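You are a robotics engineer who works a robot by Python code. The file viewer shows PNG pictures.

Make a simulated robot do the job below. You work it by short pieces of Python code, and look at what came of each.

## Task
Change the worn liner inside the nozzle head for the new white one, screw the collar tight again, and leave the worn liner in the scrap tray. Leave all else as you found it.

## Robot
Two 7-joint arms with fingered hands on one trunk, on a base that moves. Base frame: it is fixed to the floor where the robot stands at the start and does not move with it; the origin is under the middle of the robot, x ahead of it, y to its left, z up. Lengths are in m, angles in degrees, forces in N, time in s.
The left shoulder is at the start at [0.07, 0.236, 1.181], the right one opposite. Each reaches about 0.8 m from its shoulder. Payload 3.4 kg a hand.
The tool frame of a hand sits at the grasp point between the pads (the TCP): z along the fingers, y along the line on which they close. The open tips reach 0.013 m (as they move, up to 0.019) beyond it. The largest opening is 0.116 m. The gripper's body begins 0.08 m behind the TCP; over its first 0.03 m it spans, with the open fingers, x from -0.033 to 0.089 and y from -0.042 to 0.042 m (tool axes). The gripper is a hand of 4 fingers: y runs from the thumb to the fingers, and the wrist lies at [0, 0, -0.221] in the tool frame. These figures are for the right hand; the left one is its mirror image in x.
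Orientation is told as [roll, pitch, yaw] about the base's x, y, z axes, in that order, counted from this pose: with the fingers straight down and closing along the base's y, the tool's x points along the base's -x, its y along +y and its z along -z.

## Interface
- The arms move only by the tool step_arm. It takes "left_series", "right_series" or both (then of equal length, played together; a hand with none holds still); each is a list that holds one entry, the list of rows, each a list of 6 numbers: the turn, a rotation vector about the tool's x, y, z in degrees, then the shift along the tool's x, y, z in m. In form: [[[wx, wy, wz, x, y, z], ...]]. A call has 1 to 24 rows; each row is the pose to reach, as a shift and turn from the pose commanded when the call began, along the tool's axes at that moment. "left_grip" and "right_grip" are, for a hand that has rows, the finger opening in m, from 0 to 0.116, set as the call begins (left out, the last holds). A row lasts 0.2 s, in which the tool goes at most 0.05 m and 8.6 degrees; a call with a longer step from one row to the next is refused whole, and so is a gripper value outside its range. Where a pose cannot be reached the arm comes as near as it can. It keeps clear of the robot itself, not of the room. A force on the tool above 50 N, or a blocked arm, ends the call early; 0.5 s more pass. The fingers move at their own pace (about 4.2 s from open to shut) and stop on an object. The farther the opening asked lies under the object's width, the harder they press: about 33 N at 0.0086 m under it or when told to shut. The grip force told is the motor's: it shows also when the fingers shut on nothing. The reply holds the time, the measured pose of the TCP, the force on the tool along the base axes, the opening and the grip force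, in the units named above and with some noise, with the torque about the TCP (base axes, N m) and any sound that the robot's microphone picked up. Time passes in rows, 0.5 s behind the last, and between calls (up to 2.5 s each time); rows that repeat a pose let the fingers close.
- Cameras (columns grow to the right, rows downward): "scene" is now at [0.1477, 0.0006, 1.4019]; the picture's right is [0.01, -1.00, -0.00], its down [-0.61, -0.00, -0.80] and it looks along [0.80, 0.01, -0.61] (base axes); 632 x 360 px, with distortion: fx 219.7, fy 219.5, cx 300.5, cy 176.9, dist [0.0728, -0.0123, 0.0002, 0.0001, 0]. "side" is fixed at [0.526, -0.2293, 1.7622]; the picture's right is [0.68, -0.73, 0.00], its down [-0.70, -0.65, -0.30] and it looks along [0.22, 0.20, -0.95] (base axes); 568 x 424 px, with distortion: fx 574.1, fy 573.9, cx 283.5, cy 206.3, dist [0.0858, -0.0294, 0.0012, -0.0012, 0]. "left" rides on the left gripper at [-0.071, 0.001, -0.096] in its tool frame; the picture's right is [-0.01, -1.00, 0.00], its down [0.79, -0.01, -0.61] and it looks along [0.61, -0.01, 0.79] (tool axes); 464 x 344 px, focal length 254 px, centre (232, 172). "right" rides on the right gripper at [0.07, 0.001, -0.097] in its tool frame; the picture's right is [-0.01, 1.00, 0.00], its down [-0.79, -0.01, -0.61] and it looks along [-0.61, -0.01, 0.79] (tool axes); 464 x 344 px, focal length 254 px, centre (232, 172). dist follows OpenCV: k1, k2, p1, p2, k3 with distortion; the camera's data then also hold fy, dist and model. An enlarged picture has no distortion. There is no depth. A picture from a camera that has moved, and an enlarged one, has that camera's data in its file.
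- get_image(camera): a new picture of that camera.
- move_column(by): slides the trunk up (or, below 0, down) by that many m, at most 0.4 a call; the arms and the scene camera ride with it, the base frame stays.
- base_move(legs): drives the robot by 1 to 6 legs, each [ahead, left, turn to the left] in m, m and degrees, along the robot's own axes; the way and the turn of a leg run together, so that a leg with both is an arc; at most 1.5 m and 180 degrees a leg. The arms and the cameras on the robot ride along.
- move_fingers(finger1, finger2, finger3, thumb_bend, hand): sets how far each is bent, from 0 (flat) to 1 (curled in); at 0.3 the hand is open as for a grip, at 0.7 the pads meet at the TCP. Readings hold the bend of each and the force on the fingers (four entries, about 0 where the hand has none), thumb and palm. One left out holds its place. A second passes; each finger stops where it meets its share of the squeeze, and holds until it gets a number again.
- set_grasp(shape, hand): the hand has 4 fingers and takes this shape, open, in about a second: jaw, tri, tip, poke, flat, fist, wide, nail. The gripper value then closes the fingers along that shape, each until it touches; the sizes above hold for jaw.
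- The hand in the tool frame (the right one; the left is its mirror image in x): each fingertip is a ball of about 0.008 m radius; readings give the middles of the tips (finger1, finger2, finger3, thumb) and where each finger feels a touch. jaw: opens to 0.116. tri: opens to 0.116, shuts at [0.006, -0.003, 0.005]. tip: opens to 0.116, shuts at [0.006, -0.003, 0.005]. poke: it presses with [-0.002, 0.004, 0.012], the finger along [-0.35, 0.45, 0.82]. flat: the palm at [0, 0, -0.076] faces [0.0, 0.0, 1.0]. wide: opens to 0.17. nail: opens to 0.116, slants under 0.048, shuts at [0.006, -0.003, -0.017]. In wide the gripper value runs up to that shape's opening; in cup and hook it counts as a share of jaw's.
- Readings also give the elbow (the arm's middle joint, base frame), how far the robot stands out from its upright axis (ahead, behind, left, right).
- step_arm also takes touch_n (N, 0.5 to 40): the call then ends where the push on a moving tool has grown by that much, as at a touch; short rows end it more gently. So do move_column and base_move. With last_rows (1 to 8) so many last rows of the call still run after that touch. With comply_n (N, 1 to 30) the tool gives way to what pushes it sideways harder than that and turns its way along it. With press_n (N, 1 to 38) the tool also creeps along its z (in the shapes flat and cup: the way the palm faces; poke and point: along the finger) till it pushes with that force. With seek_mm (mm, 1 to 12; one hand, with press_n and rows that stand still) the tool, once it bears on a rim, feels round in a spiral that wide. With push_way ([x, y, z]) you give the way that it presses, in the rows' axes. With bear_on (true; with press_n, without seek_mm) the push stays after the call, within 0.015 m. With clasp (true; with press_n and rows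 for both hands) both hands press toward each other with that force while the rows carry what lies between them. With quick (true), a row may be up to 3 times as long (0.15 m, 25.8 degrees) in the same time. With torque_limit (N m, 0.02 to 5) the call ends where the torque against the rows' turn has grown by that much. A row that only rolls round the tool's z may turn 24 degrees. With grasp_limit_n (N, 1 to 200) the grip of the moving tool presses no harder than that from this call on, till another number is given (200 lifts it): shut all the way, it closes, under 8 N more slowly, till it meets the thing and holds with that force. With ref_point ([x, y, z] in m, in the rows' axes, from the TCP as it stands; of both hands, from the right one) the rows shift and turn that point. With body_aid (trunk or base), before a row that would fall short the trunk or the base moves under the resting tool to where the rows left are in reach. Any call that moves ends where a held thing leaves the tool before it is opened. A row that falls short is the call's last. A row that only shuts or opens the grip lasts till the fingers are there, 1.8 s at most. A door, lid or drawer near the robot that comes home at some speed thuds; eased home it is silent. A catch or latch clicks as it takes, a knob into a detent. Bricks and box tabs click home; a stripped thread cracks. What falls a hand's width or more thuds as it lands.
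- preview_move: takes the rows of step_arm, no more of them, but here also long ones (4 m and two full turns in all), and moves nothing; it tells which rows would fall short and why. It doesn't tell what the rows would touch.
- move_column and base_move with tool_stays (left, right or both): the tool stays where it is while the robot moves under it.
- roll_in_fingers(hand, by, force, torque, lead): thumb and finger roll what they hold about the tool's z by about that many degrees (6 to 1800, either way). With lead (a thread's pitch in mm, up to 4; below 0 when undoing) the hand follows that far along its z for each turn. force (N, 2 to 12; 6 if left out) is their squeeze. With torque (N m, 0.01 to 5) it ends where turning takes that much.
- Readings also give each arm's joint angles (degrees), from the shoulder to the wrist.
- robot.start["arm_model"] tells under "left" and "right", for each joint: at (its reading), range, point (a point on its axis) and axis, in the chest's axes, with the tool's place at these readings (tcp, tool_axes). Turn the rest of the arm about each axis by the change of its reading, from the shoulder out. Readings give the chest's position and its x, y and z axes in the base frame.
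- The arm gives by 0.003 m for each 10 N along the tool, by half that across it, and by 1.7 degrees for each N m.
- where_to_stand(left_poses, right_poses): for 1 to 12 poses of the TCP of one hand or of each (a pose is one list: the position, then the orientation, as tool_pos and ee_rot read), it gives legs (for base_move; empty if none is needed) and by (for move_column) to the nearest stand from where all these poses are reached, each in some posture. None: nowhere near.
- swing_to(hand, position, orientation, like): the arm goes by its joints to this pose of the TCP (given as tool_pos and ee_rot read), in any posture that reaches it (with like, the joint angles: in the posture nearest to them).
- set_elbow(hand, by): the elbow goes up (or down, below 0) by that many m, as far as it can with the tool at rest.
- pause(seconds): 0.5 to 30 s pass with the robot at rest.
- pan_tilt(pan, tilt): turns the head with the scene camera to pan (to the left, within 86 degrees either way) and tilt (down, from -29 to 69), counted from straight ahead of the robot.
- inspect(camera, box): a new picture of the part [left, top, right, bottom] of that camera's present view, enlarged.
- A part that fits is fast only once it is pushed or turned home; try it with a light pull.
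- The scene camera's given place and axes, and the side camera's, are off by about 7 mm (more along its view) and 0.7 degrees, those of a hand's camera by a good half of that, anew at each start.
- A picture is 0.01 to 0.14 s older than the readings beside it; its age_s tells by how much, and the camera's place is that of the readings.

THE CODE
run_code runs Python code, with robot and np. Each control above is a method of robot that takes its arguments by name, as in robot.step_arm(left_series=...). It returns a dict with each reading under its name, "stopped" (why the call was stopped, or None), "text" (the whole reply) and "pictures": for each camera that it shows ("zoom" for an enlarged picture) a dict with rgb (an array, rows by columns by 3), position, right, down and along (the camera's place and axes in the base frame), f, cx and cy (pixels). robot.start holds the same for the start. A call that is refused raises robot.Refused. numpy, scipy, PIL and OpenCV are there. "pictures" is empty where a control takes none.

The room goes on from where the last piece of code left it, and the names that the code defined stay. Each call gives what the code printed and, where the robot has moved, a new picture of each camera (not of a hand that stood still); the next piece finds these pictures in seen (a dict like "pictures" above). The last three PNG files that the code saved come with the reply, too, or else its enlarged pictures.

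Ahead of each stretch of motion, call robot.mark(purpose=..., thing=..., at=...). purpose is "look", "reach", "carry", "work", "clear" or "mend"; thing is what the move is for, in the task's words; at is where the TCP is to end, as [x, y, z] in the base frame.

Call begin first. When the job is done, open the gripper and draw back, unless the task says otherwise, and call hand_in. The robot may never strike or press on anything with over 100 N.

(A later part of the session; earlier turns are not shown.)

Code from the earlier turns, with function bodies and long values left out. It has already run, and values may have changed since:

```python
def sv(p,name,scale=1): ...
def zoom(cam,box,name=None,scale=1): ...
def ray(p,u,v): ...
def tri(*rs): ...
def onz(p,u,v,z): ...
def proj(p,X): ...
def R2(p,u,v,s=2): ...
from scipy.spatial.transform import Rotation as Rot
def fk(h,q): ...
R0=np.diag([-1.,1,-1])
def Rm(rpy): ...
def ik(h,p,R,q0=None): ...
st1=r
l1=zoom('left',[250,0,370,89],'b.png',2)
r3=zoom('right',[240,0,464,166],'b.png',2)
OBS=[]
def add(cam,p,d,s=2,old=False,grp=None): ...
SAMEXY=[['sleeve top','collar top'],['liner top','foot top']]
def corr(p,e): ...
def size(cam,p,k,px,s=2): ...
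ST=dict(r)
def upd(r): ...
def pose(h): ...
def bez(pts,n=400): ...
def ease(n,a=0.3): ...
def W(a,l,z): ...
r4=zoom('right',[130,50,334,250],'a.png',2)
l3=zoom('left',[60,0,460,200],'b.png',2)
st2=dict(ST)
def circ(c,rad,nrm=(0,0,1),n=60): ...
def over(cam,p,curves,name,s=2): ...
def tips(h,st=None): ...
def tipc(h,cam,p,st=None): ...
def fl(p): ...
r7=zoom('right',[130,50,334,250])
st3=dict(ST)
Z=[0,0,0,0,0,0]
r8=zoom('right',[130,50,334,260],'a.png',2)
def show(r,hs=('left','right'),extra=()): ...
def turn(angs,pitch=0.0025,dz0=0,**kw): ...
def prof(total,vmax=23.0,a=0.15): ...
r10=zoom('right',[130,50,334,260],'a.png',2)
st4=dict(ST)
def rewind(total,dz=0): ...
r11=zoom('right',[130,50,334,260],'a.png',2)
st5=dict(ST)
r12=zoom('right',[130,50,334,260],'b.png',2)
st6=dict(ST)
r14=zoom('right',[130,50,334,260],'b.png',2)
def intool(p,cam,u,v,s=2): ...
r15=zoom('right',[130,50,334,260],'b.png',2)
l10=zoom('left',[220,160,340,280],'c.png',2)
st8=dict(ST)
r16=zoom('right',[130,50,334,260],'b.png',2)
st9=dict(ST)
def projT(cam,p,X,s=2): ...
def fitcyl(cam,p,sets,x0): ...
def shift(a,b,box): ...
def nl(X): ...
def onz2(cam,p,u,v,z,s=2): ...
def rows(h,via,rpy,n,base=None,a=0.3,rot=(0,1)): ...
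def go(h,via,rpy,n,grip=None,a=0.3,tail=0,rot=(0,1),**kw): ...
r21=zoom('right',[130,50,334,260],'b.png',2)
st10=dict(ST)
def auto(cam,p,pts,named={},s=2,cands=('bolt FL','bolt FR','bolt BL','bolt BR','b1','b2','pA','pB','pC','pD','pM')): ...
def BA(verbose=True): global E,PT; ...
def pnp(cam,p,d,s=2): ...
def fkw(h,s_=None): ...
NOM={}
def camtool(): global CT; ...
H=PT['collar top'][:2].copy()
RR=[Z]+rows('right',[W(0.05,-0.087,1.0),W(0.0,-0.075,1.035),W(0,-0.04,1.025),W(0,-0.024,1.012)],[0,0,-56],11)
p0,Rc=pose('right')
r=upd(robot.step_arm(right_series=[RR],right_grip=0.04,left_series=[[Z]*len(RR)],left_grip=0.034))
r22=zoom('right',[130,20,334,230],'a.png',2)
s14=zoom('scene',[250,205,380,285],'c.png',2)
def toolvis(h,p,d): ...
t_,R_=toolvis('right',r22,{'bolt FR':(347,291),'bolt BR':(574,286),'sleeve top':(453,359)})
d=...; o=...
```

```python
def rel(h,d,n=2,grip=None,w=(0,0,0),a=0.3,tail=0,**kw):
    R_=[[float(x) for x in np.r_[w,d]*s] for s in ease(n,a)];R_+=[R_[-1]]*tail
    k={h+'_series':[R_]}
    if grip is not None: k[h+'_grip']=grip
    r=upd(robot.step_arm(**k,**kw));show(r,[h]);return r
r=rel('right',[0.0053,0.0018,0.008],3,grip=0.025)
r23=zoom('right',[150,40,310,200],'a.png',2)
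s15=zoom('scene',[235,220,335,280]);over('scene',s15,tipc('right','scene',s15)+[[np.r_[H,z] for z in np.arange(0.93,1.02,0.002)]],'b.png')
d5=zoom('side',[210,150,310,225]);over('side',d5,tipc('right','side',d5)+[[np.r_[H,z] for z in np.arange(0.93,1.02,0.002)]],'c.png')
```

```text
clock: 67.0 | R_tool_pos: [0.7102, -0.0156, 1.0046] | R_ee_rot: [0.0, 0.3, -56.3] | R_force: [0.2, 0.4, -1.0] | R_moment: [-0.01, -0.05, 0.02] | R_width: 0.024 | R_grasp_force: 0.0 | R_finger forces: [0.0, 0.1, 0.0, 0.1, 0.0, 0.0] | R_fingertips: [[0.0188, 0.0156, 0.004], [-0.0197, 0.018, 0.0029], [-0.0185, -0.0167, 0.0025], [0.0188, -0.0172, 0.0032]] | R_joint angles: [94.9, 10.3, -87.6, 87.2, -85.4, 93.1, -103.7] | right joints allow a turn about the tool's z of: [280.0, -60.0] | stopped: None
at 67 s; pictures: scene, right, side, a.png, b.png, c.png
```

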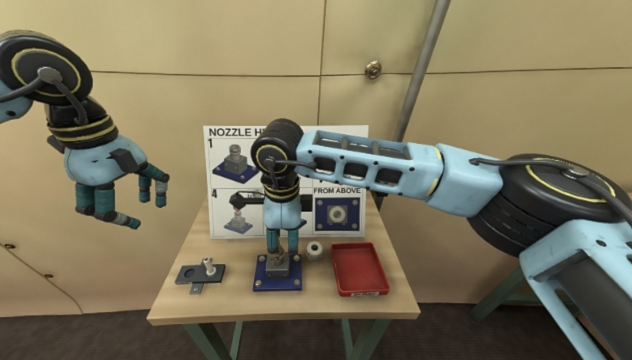

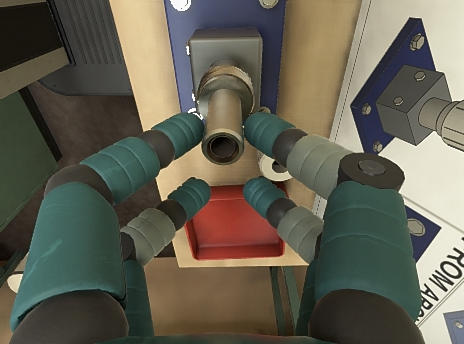

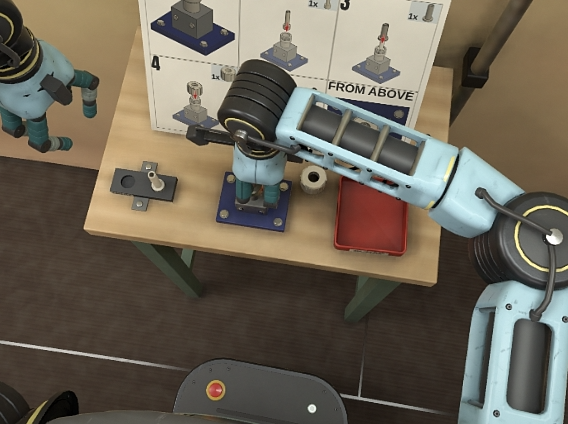

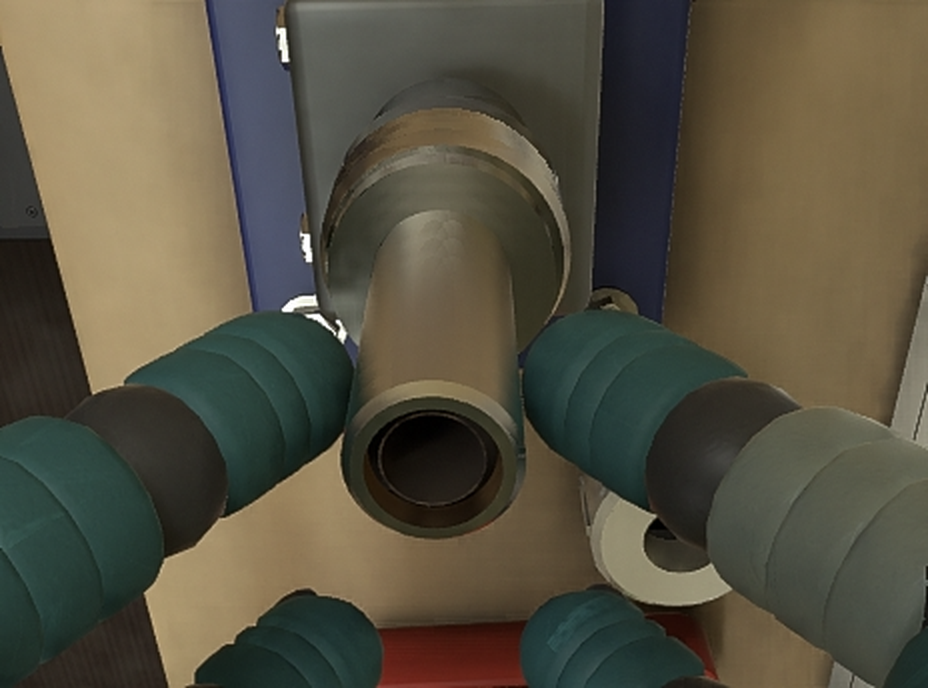

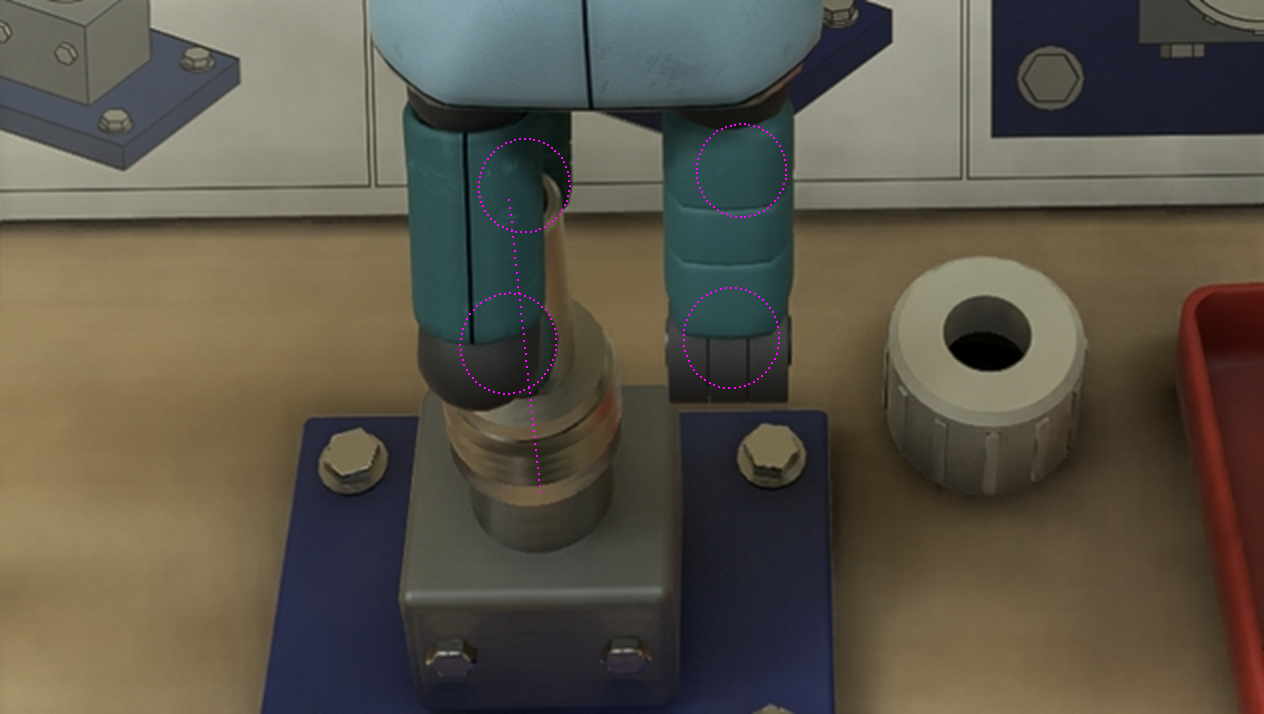

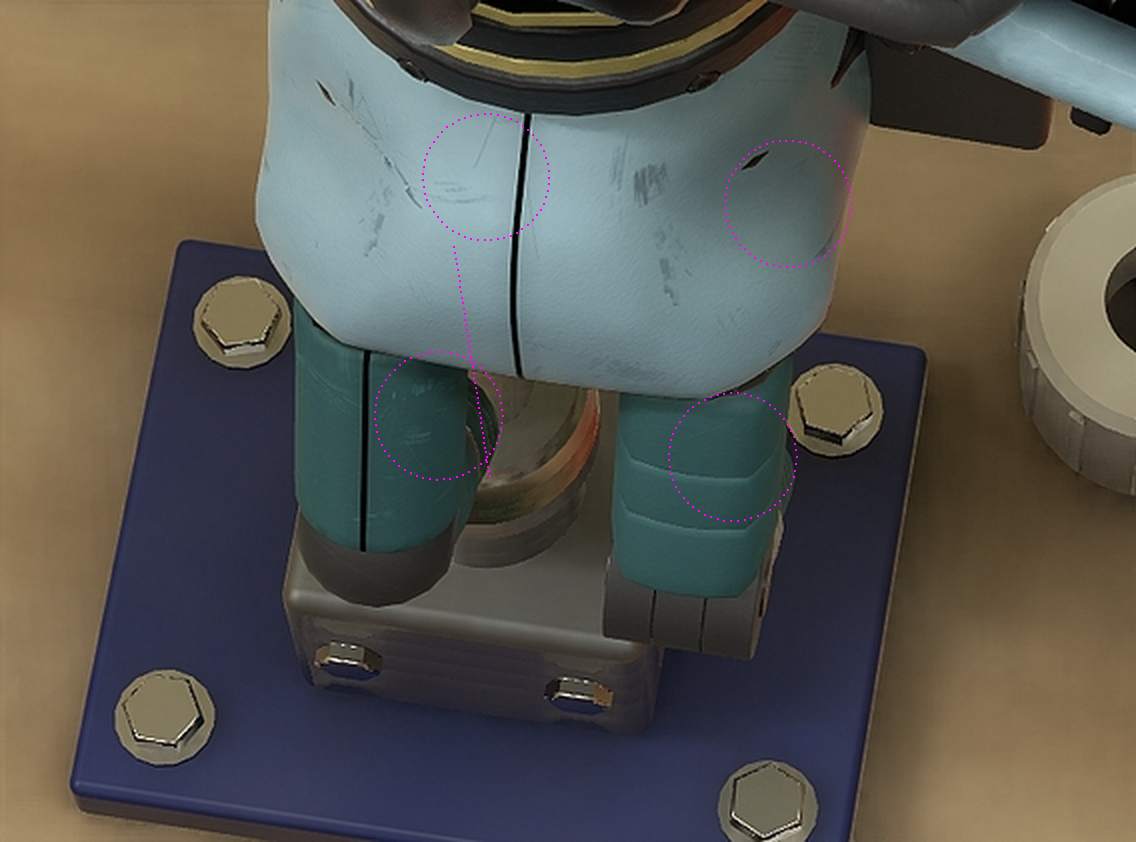

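```python
st12=dict(ST)
rW0=zoom('right',[110,0,350,178])
r=upd(robot.step_arm(right_series=[[Z]],right_grip=0.0,grasp_limit_n=8));show(r,['right'])
r24=zoom('right',[150,40,310,200],'a.png',2)
rW1=zoom('right',[110,0,350,178],'b.png',2)
l14=zoom('left',[235,185,345,290],'c.png',2)
```

```text
clock: 68.8 | R_tool_pos: [0.7104, -0.0157, 1.0046] | R_ee_rot: [0.0, 0.4, -56.3] | R_force: [-0.1, -0.1, -0.4] | R_mean force: [0.01, 0.0, -0.04] | R_moment: [-0.01, -0.02, 0.02] | R_width: 0.0073 | R_grasp_force: 7.9 | R_finger forces: [8.0, 0.0, 0.0, 0.1, 8.3, 0.1] | R_fingertips: [[0.0184, 0.0143, 0.0048], [-0.0186, 0.0048, 0.0039], [-0.0189, -0.0069, 0.0037], [0.0194, -0.0137, 0.0041]] | R_touch: [[0.0194, 0.0093, 0.0049], -, -, [0.0187, -0.0082, 0.0052]] | R_joint angles: [95.0, 10.3, -87.6, 87.2, -85.4, 93.1, -103.7] | right joints allow a turn about the tool's z of: [280.0, -60.0] | stopped: None
at 69 s; pictures: scene, right, side, a.png, b.png, c.png
```

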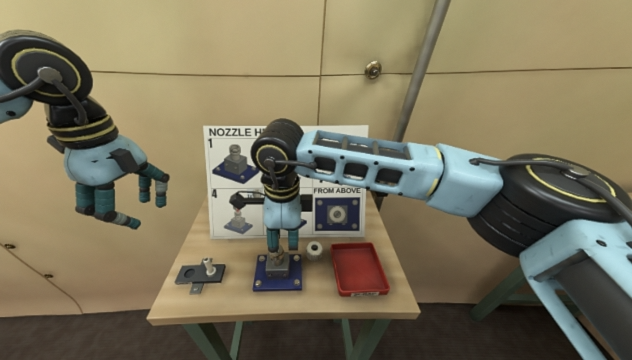

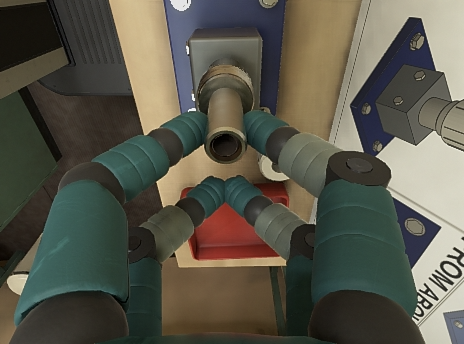

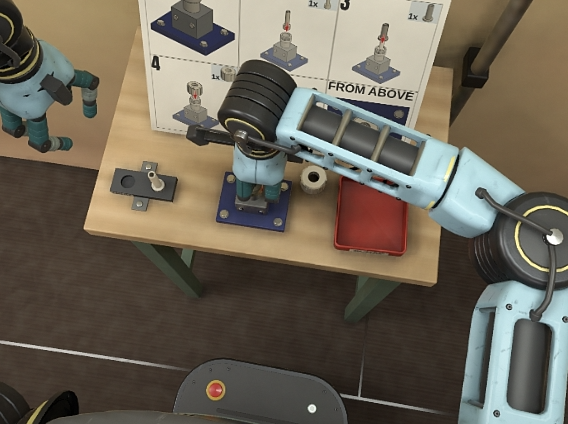

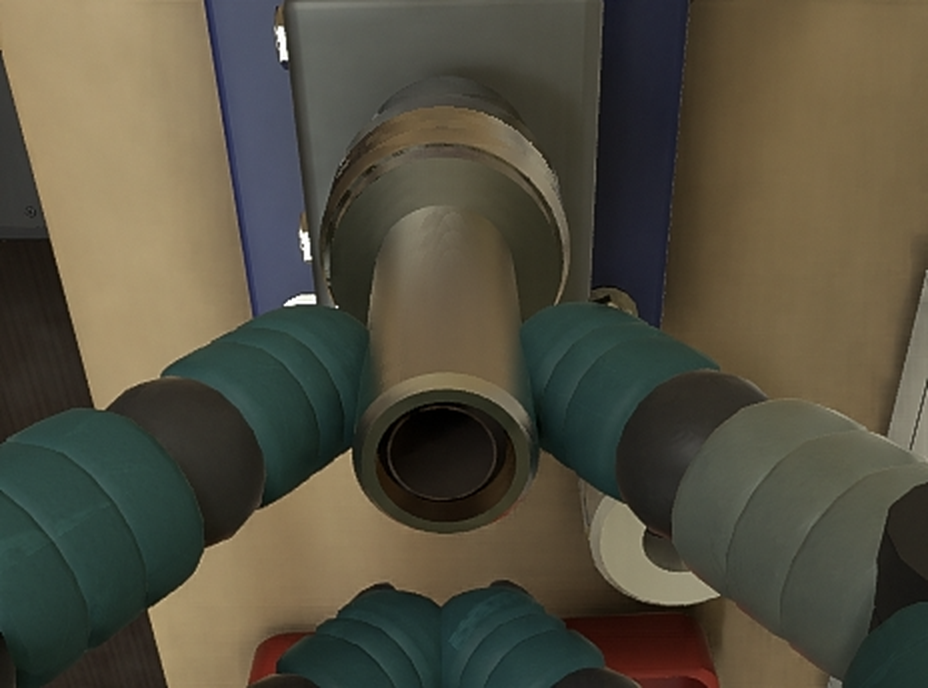

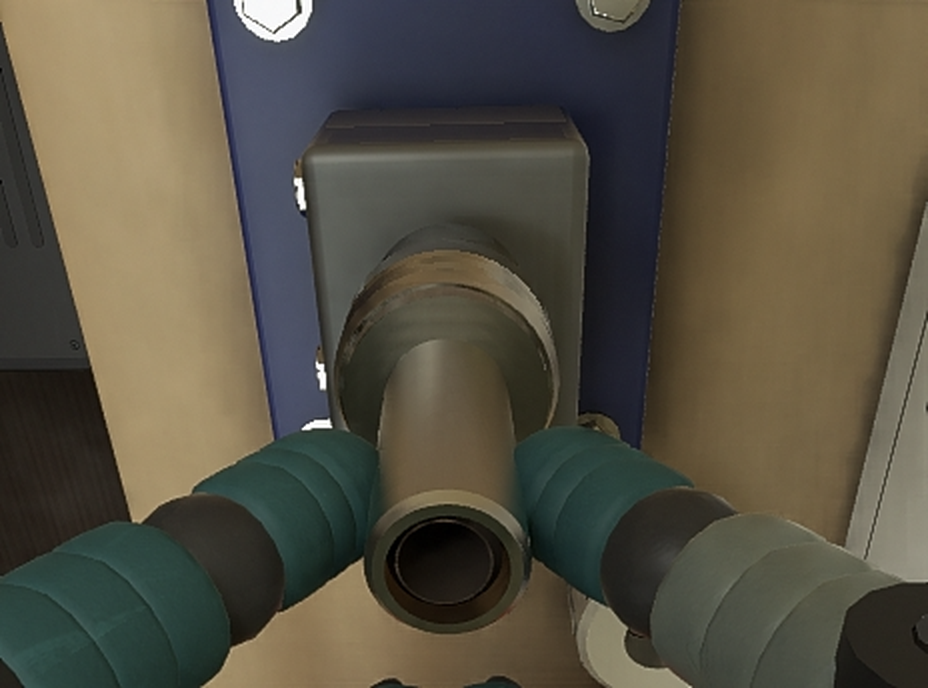

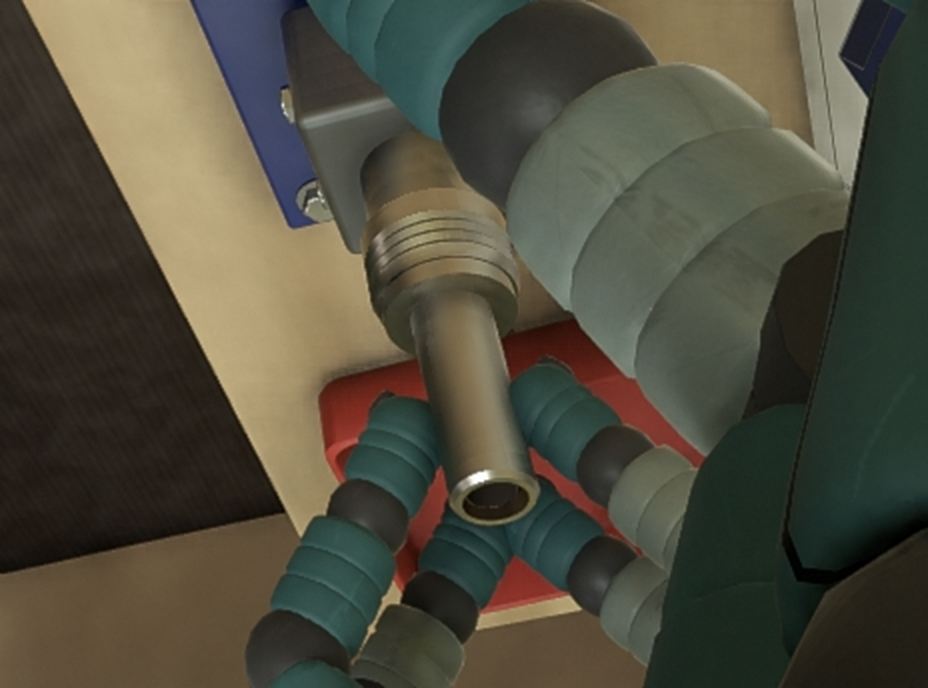

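```python
st13=dict(ST)
p=pose('right')[0]
robot.mark(purpose='carry',thing='sleeve over the worn liner',at=fl(p+[0,0,0.058]))
r=go('right',[p+[0,0,0.058]],None,11,touch_n=4)
r25=zoom('right',[150,40,310,200],'a.png',2)
rW2=zoom('right',[110,0,350,178],'b.png',2)
l15=zoom('left',[235,185,365,315],'c.png',2)
```

```text
clock: 72.2 | R_tool_pos: [0.7112, -0.0164, 1.0614] | R_ee_rot: [0.1, 0.4, -56.3] | R_force: [-0.5, 0.7, -0.3] | R_moment: [-0.01, -0.01, 0.01] | R_width: 0.0074 | R_grasp_force: 7.9 | R_finger forces: [8.0, 0.1, 0.0, 0.0, 8.2, 0.0] | R_fingertips: [[0.0184, 0.0143, 0.0048], [-0.0186, 0.0048, 0.0039], [-0.0189, -0.0069, 0.0037], [0.0194, -0.0137, 0.0041]] | R_touch: [[0.0196, 0.0088, 0.0048], -, -, [0.0186, -0.0079, 0.0044]] | R_joint angles: [99.9, 9.2, -83.4, 84.2, -81.1, 98.7, -104.6] | right joints allow a turn about the tool's z of: [310.0, -60.0] | stopped: None
at 72 s; pictures: scene, right, side, a.png, b.png, c.png
```

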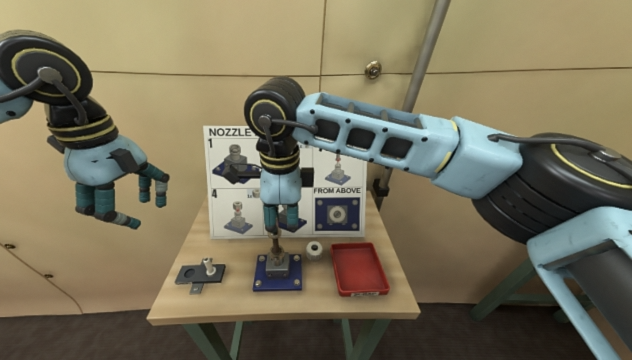

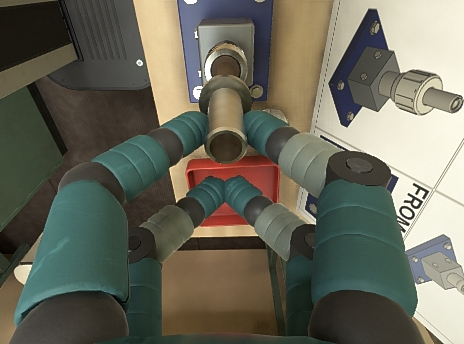

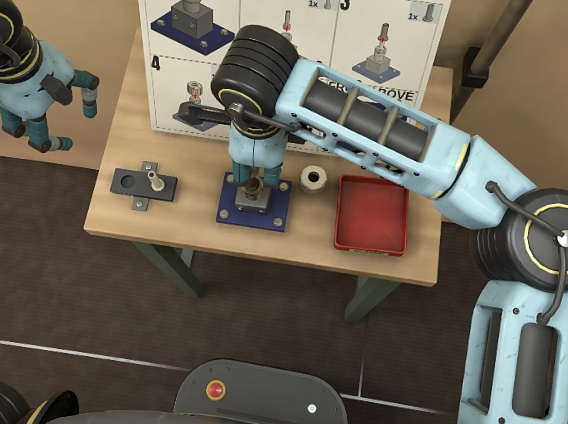

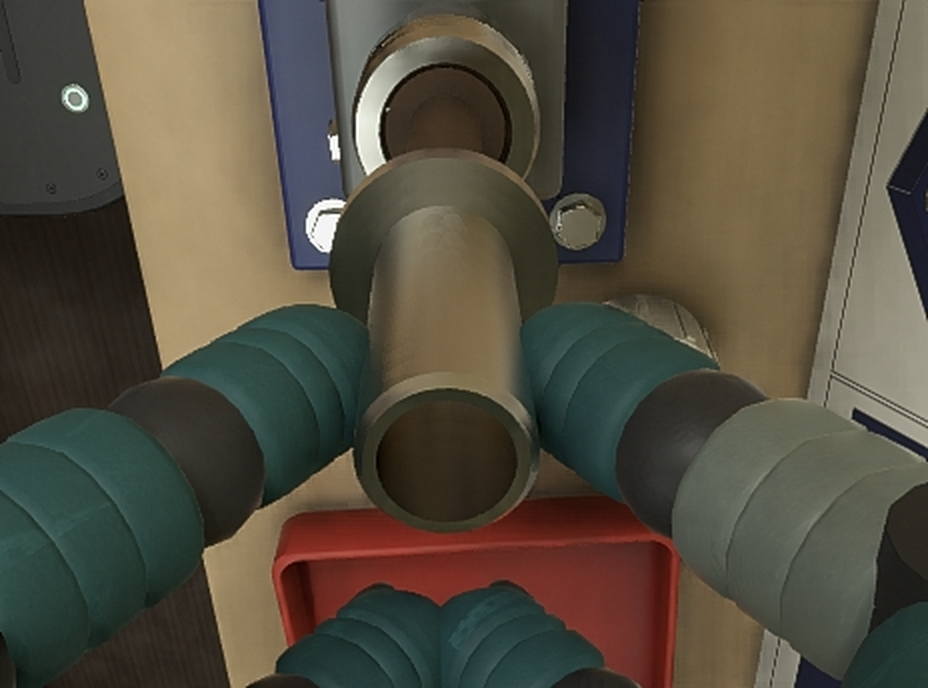

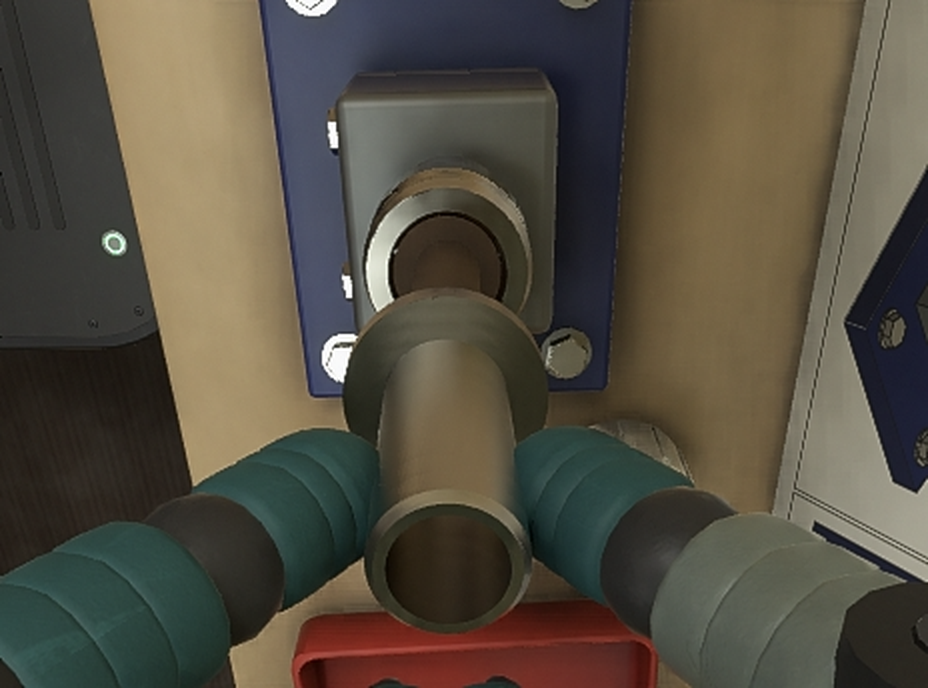

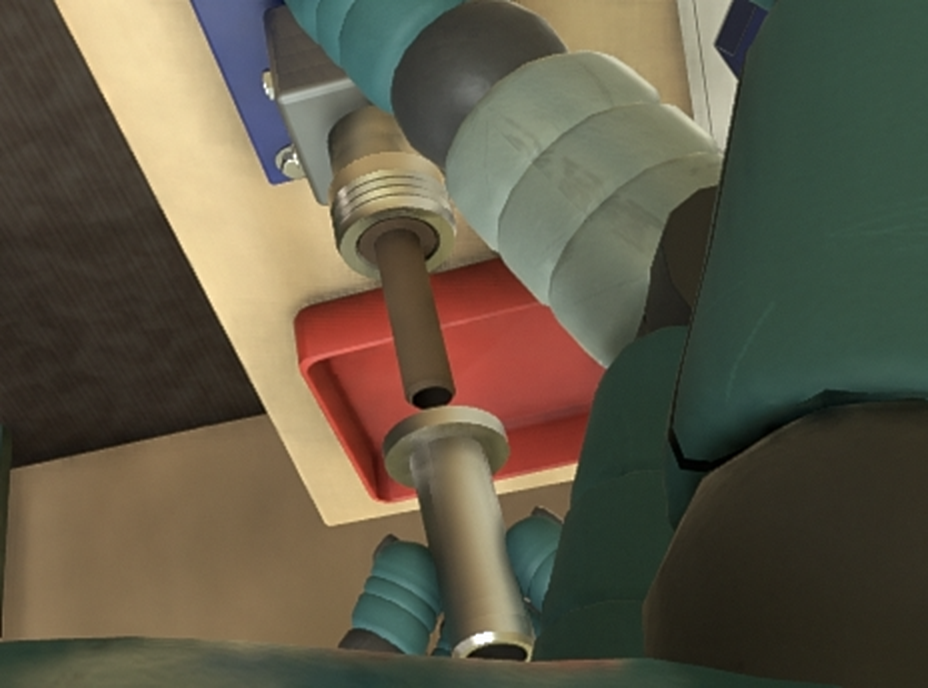

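```python
st14=dict(ST)
YL=168
def LT(xy,z,yaw=YL): return np.r_[np.array(xy)[:2]-0.019*np.array([np.cos(np.radians(yaw)),np.sin(np.radians(yaw))]),z]
RR=rows('right',[W(0,-0.06,1.08),W(0,-0.40,1.08)],[0,0,-62],16)
LR=rows('left',[LT(W(0,0.02,0),1.10),LT(H,1.06),LT(H,1.025)],[0,0,YL],16,rot=(0,0.85))
pv=robot.preview_move(left_series=[LR],right_series=[RR]);print(pv['text'])
if pv['text'].startswith('every row'):
    robot.mark(purpose='reach',thing='worn liner',at=fl(LT(H,1.002)))
    r=upd(robot.step_arm(left_series=[LR],right_series=[RR]));show(r)
    l16=zoom('left',[130,0,350,163],'a.png',2)
    s16=zoom('scene',[225,215,335,280],'b.png',2)
    r26=zoom('right',[150,40,310,200],'c.png',2)
```

```text
every row is in reach
left fingertips at the last pose, as now bent (base frame): [[0.693, -0.024, 1.02], [0.73, -0.033, 1.02], [0.741, 0.016, 1.02], [0.704, 0.024, 1.02]]
right fingertips at the last pose, as now bent (base frame): [[0.928, -0.306, 1.076], [0.938, -0.344, 1.077], [0.927, -0.35, 1.076], [0.903, -0.32, 1.077]]
clock: 76.8 | L_tool_pos: [0.7174, -0.0051, 1.0251] | L_ee_rot: [0.0, 0.0, 167.7] | L_force: [-0.8, 0.5, -0.3] | L_moment: [-0.02, -0.02, -0.01] | L_width: 0.0329 | L_grasp_force: 0.1 | L_finger forces: [0.0, 0.0, 0.0, 0.0, 0.1, 0.0] | L_fingertips: [[-0.019, 0.0242, 0.0045], [0.0192, 0.0259, 0.0053], [0.0186, -0.0251, 0.0056], [-0.0188, -0.0251, 0.0048]] | L_joint angles: [108.6, 23.0, -100.0, 95.1, -73.3, 86.0, 114.9] | R_tool_pos: [0.9247, -0.3299, 1.0804] | R_ee_rot: [0.0, 0.0, -61.8] | R_force: [-0.1, -0.6, 0.0] | R_moment: [0.03, 0.0, -0.02] | R_width: 0.0077 | R_grasp_force: 7.2 | R_finger forces: [8.4, 0.0, 0.0, 0.0, 8.7, 0.0] | R_fingertips: [[0.019, 0.0141, 0.0039], [-0.0186, 0.0048, 0.0039], [-0.0189, -0.0069, 0.0037], [0.0194, -0.0137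, 0.0041]] | R_touch: [[0.02, 0.0083, 0.0041], -, -, [0.0187, -0.0077, 0.0039]] | R_joint angles: [97.8, 68.7, -77.8, 101.3, -83.3, 108.4, -141.3] | left joints allow a turn about the tool's z of: [280.0, -60.0] | right joints allow a turn about the tool's z of: [310.0, -30.0] | stopped: None
at 77 s; pictures: scene, right, left, side, a.png, b.png, c.png
```

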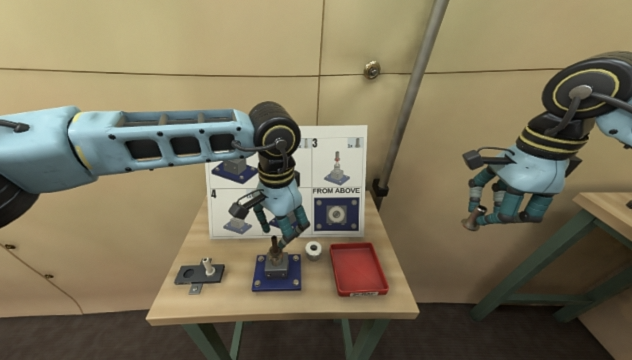

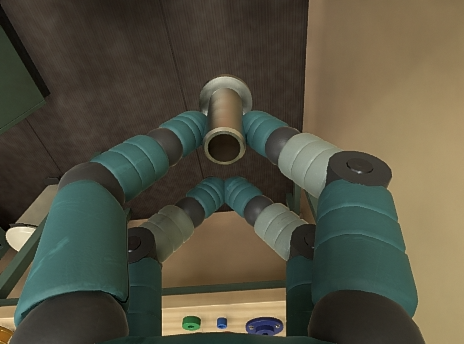

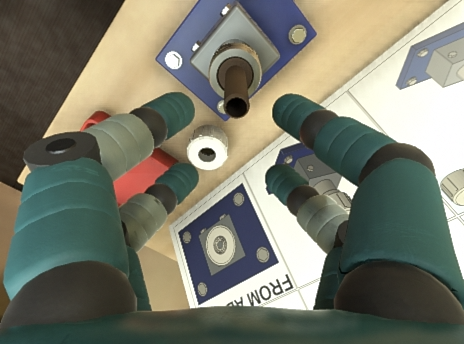

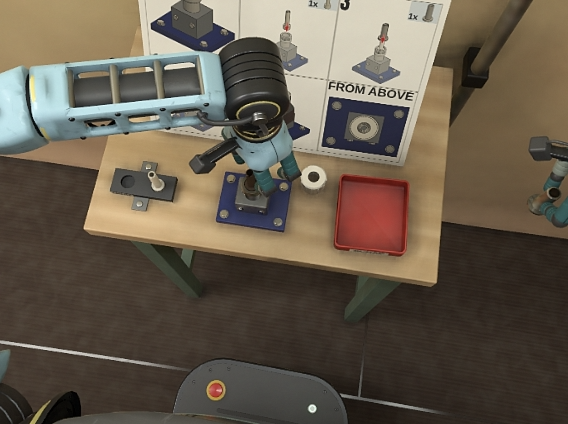

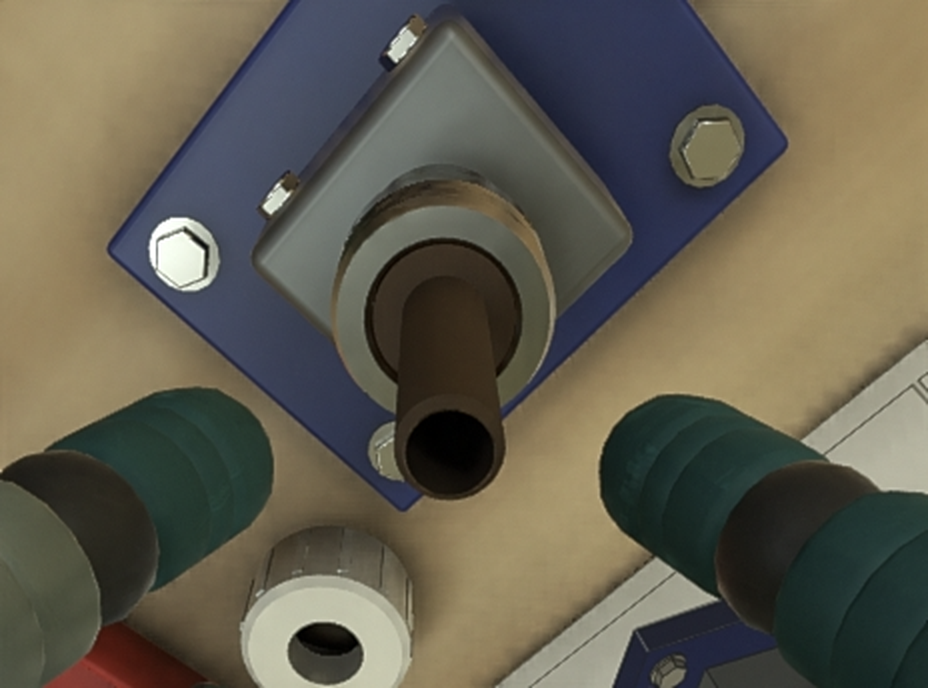

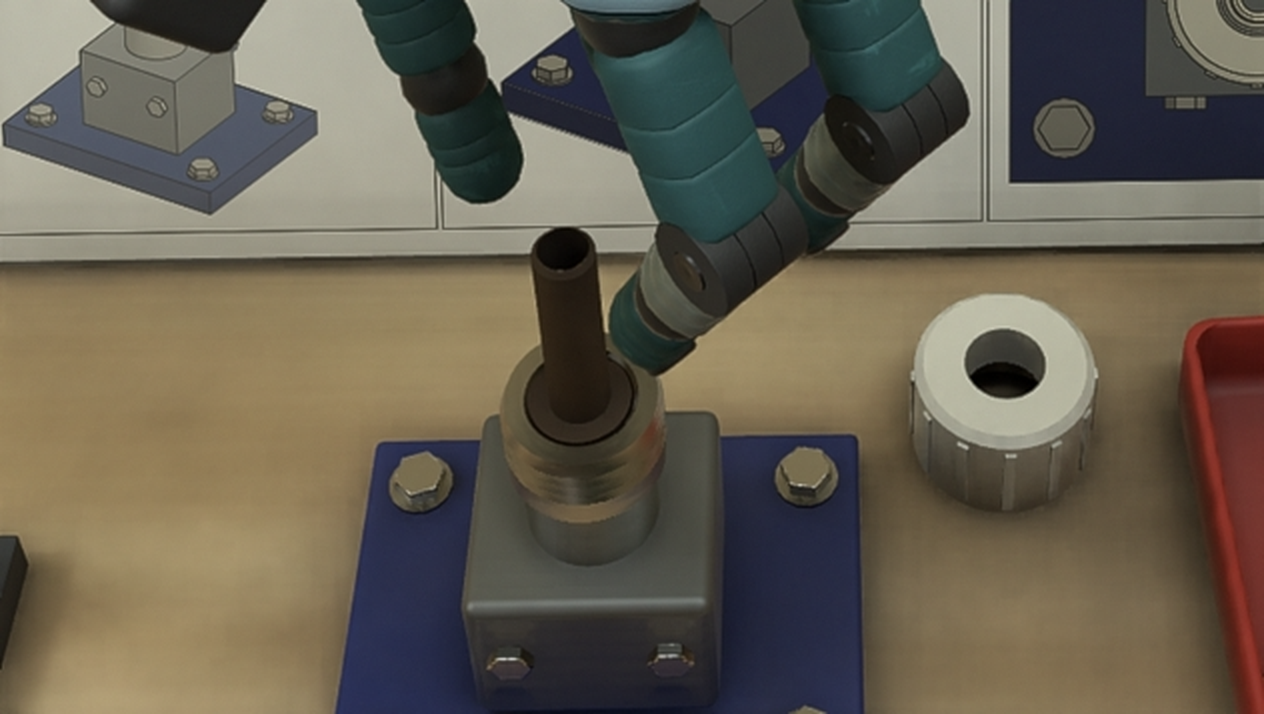

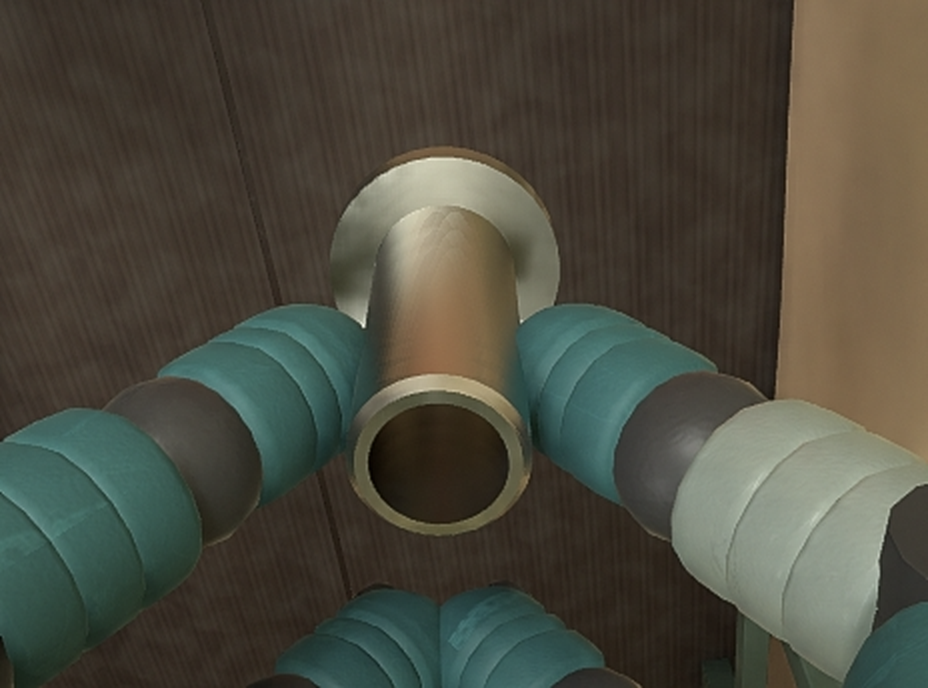

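```python
st15=dict(ST)
add('left',l16,{'bolt FR':(182,258),'bolt BL':(712,149),'worn top':(450,451),'seat':(444,316),'collar down':(326,653)},grp=('l',1))
add('scene',s16,{'bolt BL':(421,472),'bolt BR':(805,466),'worn top':(563,250),'seat':(580,398),'collar down':(1005,364),'pA':(1064,128)},grp=('s',1))
add('scene',s14,{'bolt BL':(152,472),'bolt BR':(466,470),'bolt FL':(122,693),'bolt FR':(468,686),'collar down':(629,385),'pA':(675,193),'pB':(988,189),'pM':(834,85)},grp=('s',2))
OBS[:]=[o for o in OBS if not(o[6]==('s',2) and o[2]=='bolt BR')]
add('right',r22,{'bolt FR':(347,291),'bolt BR':(574,286),'sleeve top':(453,359)},grp=('r',9))
SAMEXY[0]=['collar top','sleeve top','seat','worn top']
BA()
for k in('worn top','seat','collar down'): print(k,PT[k].round(4))
t_,R_=toolvis('left',l16,{'bolt FR':(182,258),'bolt BL':(712,149),'worn top':(450,451),'seat':(444,316),'collar down':(326,653)})
print(R_.T@(PT['worn top']-t_), R_.T@(PT['seat']-t_))
for uv in[(273,462),(600,468)]:
    o,d=intool(l16,'left',*uv);print(o+d*(-0.019-o[0])/d[0])
print('seat',size('scene',s16,'seat',113),'neck',size('scene',s16,'seat',158),'liner',size('scene',s16,'worn top',68),size('left',l16,'worn top',110))
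over('scene',s16,tipc('left','scene',s16)+[[np.r_[H,z] for z in np.arange(0.93,1.03,0.002)]],'b.png')
```

```text
cost 68.43322272095328 od [ 0.0011 -0.0001  0.0001]
scene [ 0.7  2.6 17.3] [-0.45  0.19 -0.04] [1.1 2.5 2.1]
side [-3.1 -0.1 -3. ] [-0.    0.01 -0.19] [1.9 2.1 3.3]
left [-1.1  6.3  3.9] [-0.03  0.18 -0.16] [0.7 1.9 2.4]
right [ 2.8 -1.9 -1.1] [-0.17  0.19  0.43] [0.4 1.8 2.4]
collar top [ 0.6992 -0.0001  0.9865] [0.3 0.3 3. ]
sleeve top [0.6991 0.     1.0175] [0.3 0.3 3. ]
liner top [0.6117 0.1284 0.9432] [0.5 0.5 3. ]
foot top [0.6115 0.1284 0.8965] [0.5 0.5 3. ]
bolt FL [0.6499 0.0186 0.8957] [0.3 0.3 3. ]
hole [0.5833 0.1699 0.8906] [0.6 0.6 3. ]
[('side', 'c2', array([-2.7,  0.9])), ('right', 'b2', array([-0.1, -2.5])), ('right', 'c2', array([0.4, 4. ])), ('scene', 'collar top', array([ 0.6, -2.3]))]
worn top [0.6992 0.0001 1.0148]
seat [0.699  0.     0.9682]
collar down [ 0.7891 -0.0459  0.907 ]
vis tcp [ 0.7162 -0.004   1.0269] [  0.    -0.08 167.87] read [0.7174, -0.0051, 1.0251] [0.0, 0.0, 167.7] g [-0.4 -0.3 -0.4] res [array([-0.1,  0.1]), array([ 0.2, -0.2]), array([-0.5, -0.9]), array([0.2, 0.9]), array([-0. , -0.1])]
[-0.01750403 -0.00036694  0.01214536] [-0.01755462 -0.0003198   0.05872895]
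[-0.019       0.01759221  0.00513425]
[-0.019      -0.0154005   0.00458695]
seat 0.022086520548736107 neck 0.030882037581418633 liner 0.012504708250959506 0.011748194633135015
at 77 s; pictures: b.png
```

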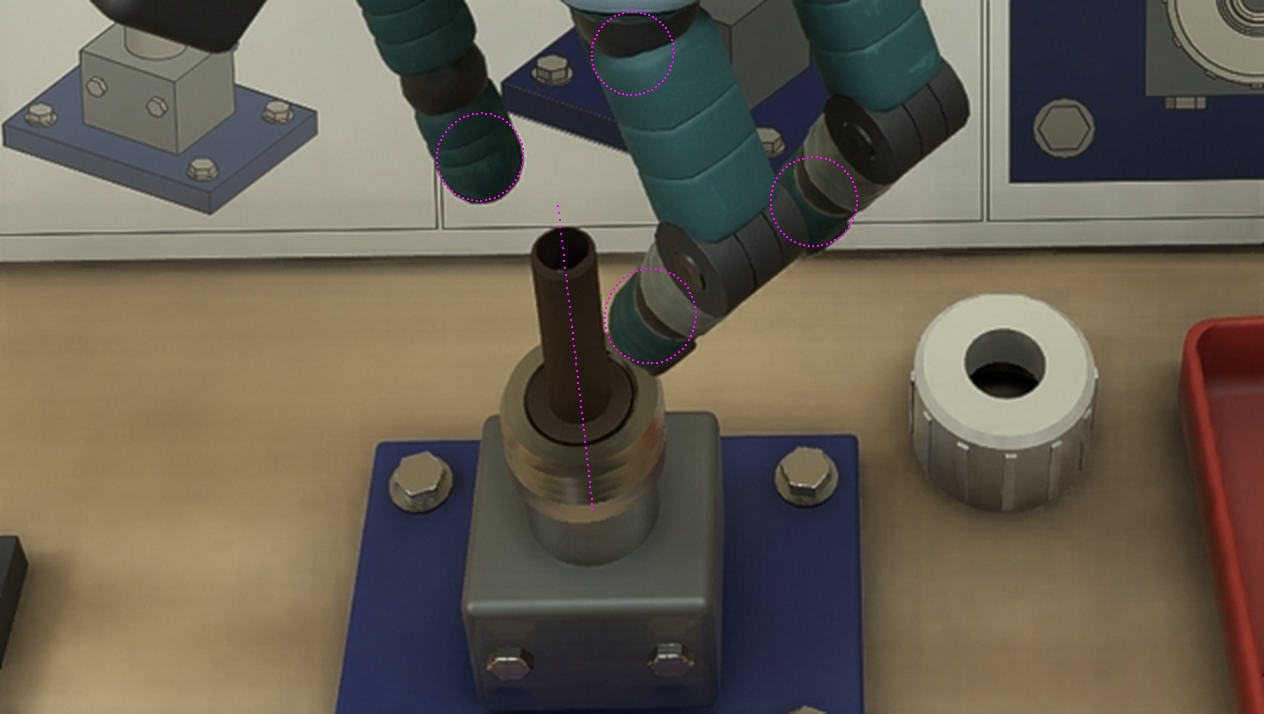

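```python
r=rel('left',[0.0011,-0.0014,0.024],4,grip=0.024)
l17=zoom('left',[150,20,320,146],'a.png',2);st16=dict(ST)
r=upd(robot.step_arm(left_series=[[Z]],left_grip=0.0,grasp_limit_n=8));show(r,['left'])
l18=zoom('left',[150,20,320,146],'b.png',2)
s17=zoom('scene',[225,215,335,280],'c.png',2)
```

```text
clock: 78.1 | L_tool_pos: [0.719, -0.0035, 1.0028] | L_ee_rot: [0.0, 0.0, 167.7] | L_force: [0.5, -0.2, -0.4] | L_moment: [-0.01, 0.03, 0.0] | L_width: 0.0227 | L_grasp_force: 0.0 | L_finger forces: [0.0, 0.1, 0.0, 0.1, 0.1, 0.1] | L_fingertips: [[-0.0183, 0.0216, 0.0049], [0.0191, 0.0189, 0.0058], [0.0193, -0.0193, 0.0053], [-0.0187, -0.0202, 0.0051]] | L_joint angles: [107.2, 22.8, -102.6, 95.5, -74.8, 82.9, 114.9] | left joints allow a turn about the tool's z of: [280.0, -60.0] | stopped: None
clock: 79.9 | L_tool_pos: [0.718, -0.004, 1.0011] | L_ee_rot: [0.0, 0.0, 167.7] | L_force: [-0.2, -0.2, -0.4] | L_mean force: [-0.03, 0.09, 0.21] | L_moment: [-0.01, 0.03, 0.02] | L_width: 0.0033 | L_grasp_force: 4.6 | L_finger forces: [4.4, 0.1, 0.0, 0.1, 4.4, 0.1] | L_fingertips: [[-0.019, 0.0132, 0.005], [0.0188, 0.0055, 0.0037], [0.0193, -0.0063, 0.0044], [-0.0185, -0.0086, 0.0043]] | L_touch: [[-0.0205, 0.0082, 0.0045], -, -, [-0.0201, -0.0044, 0.0048]] | L_joint angles: [107.1, 22.7, -102.6, 95.5, -74.9, 82.9, 114.9] | left joints allow a turn about the tool's z of: [280.0, -60.0] | stopped: None
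at 80 s; pictures: scene, left, side, a.png, b.png, c.png
```

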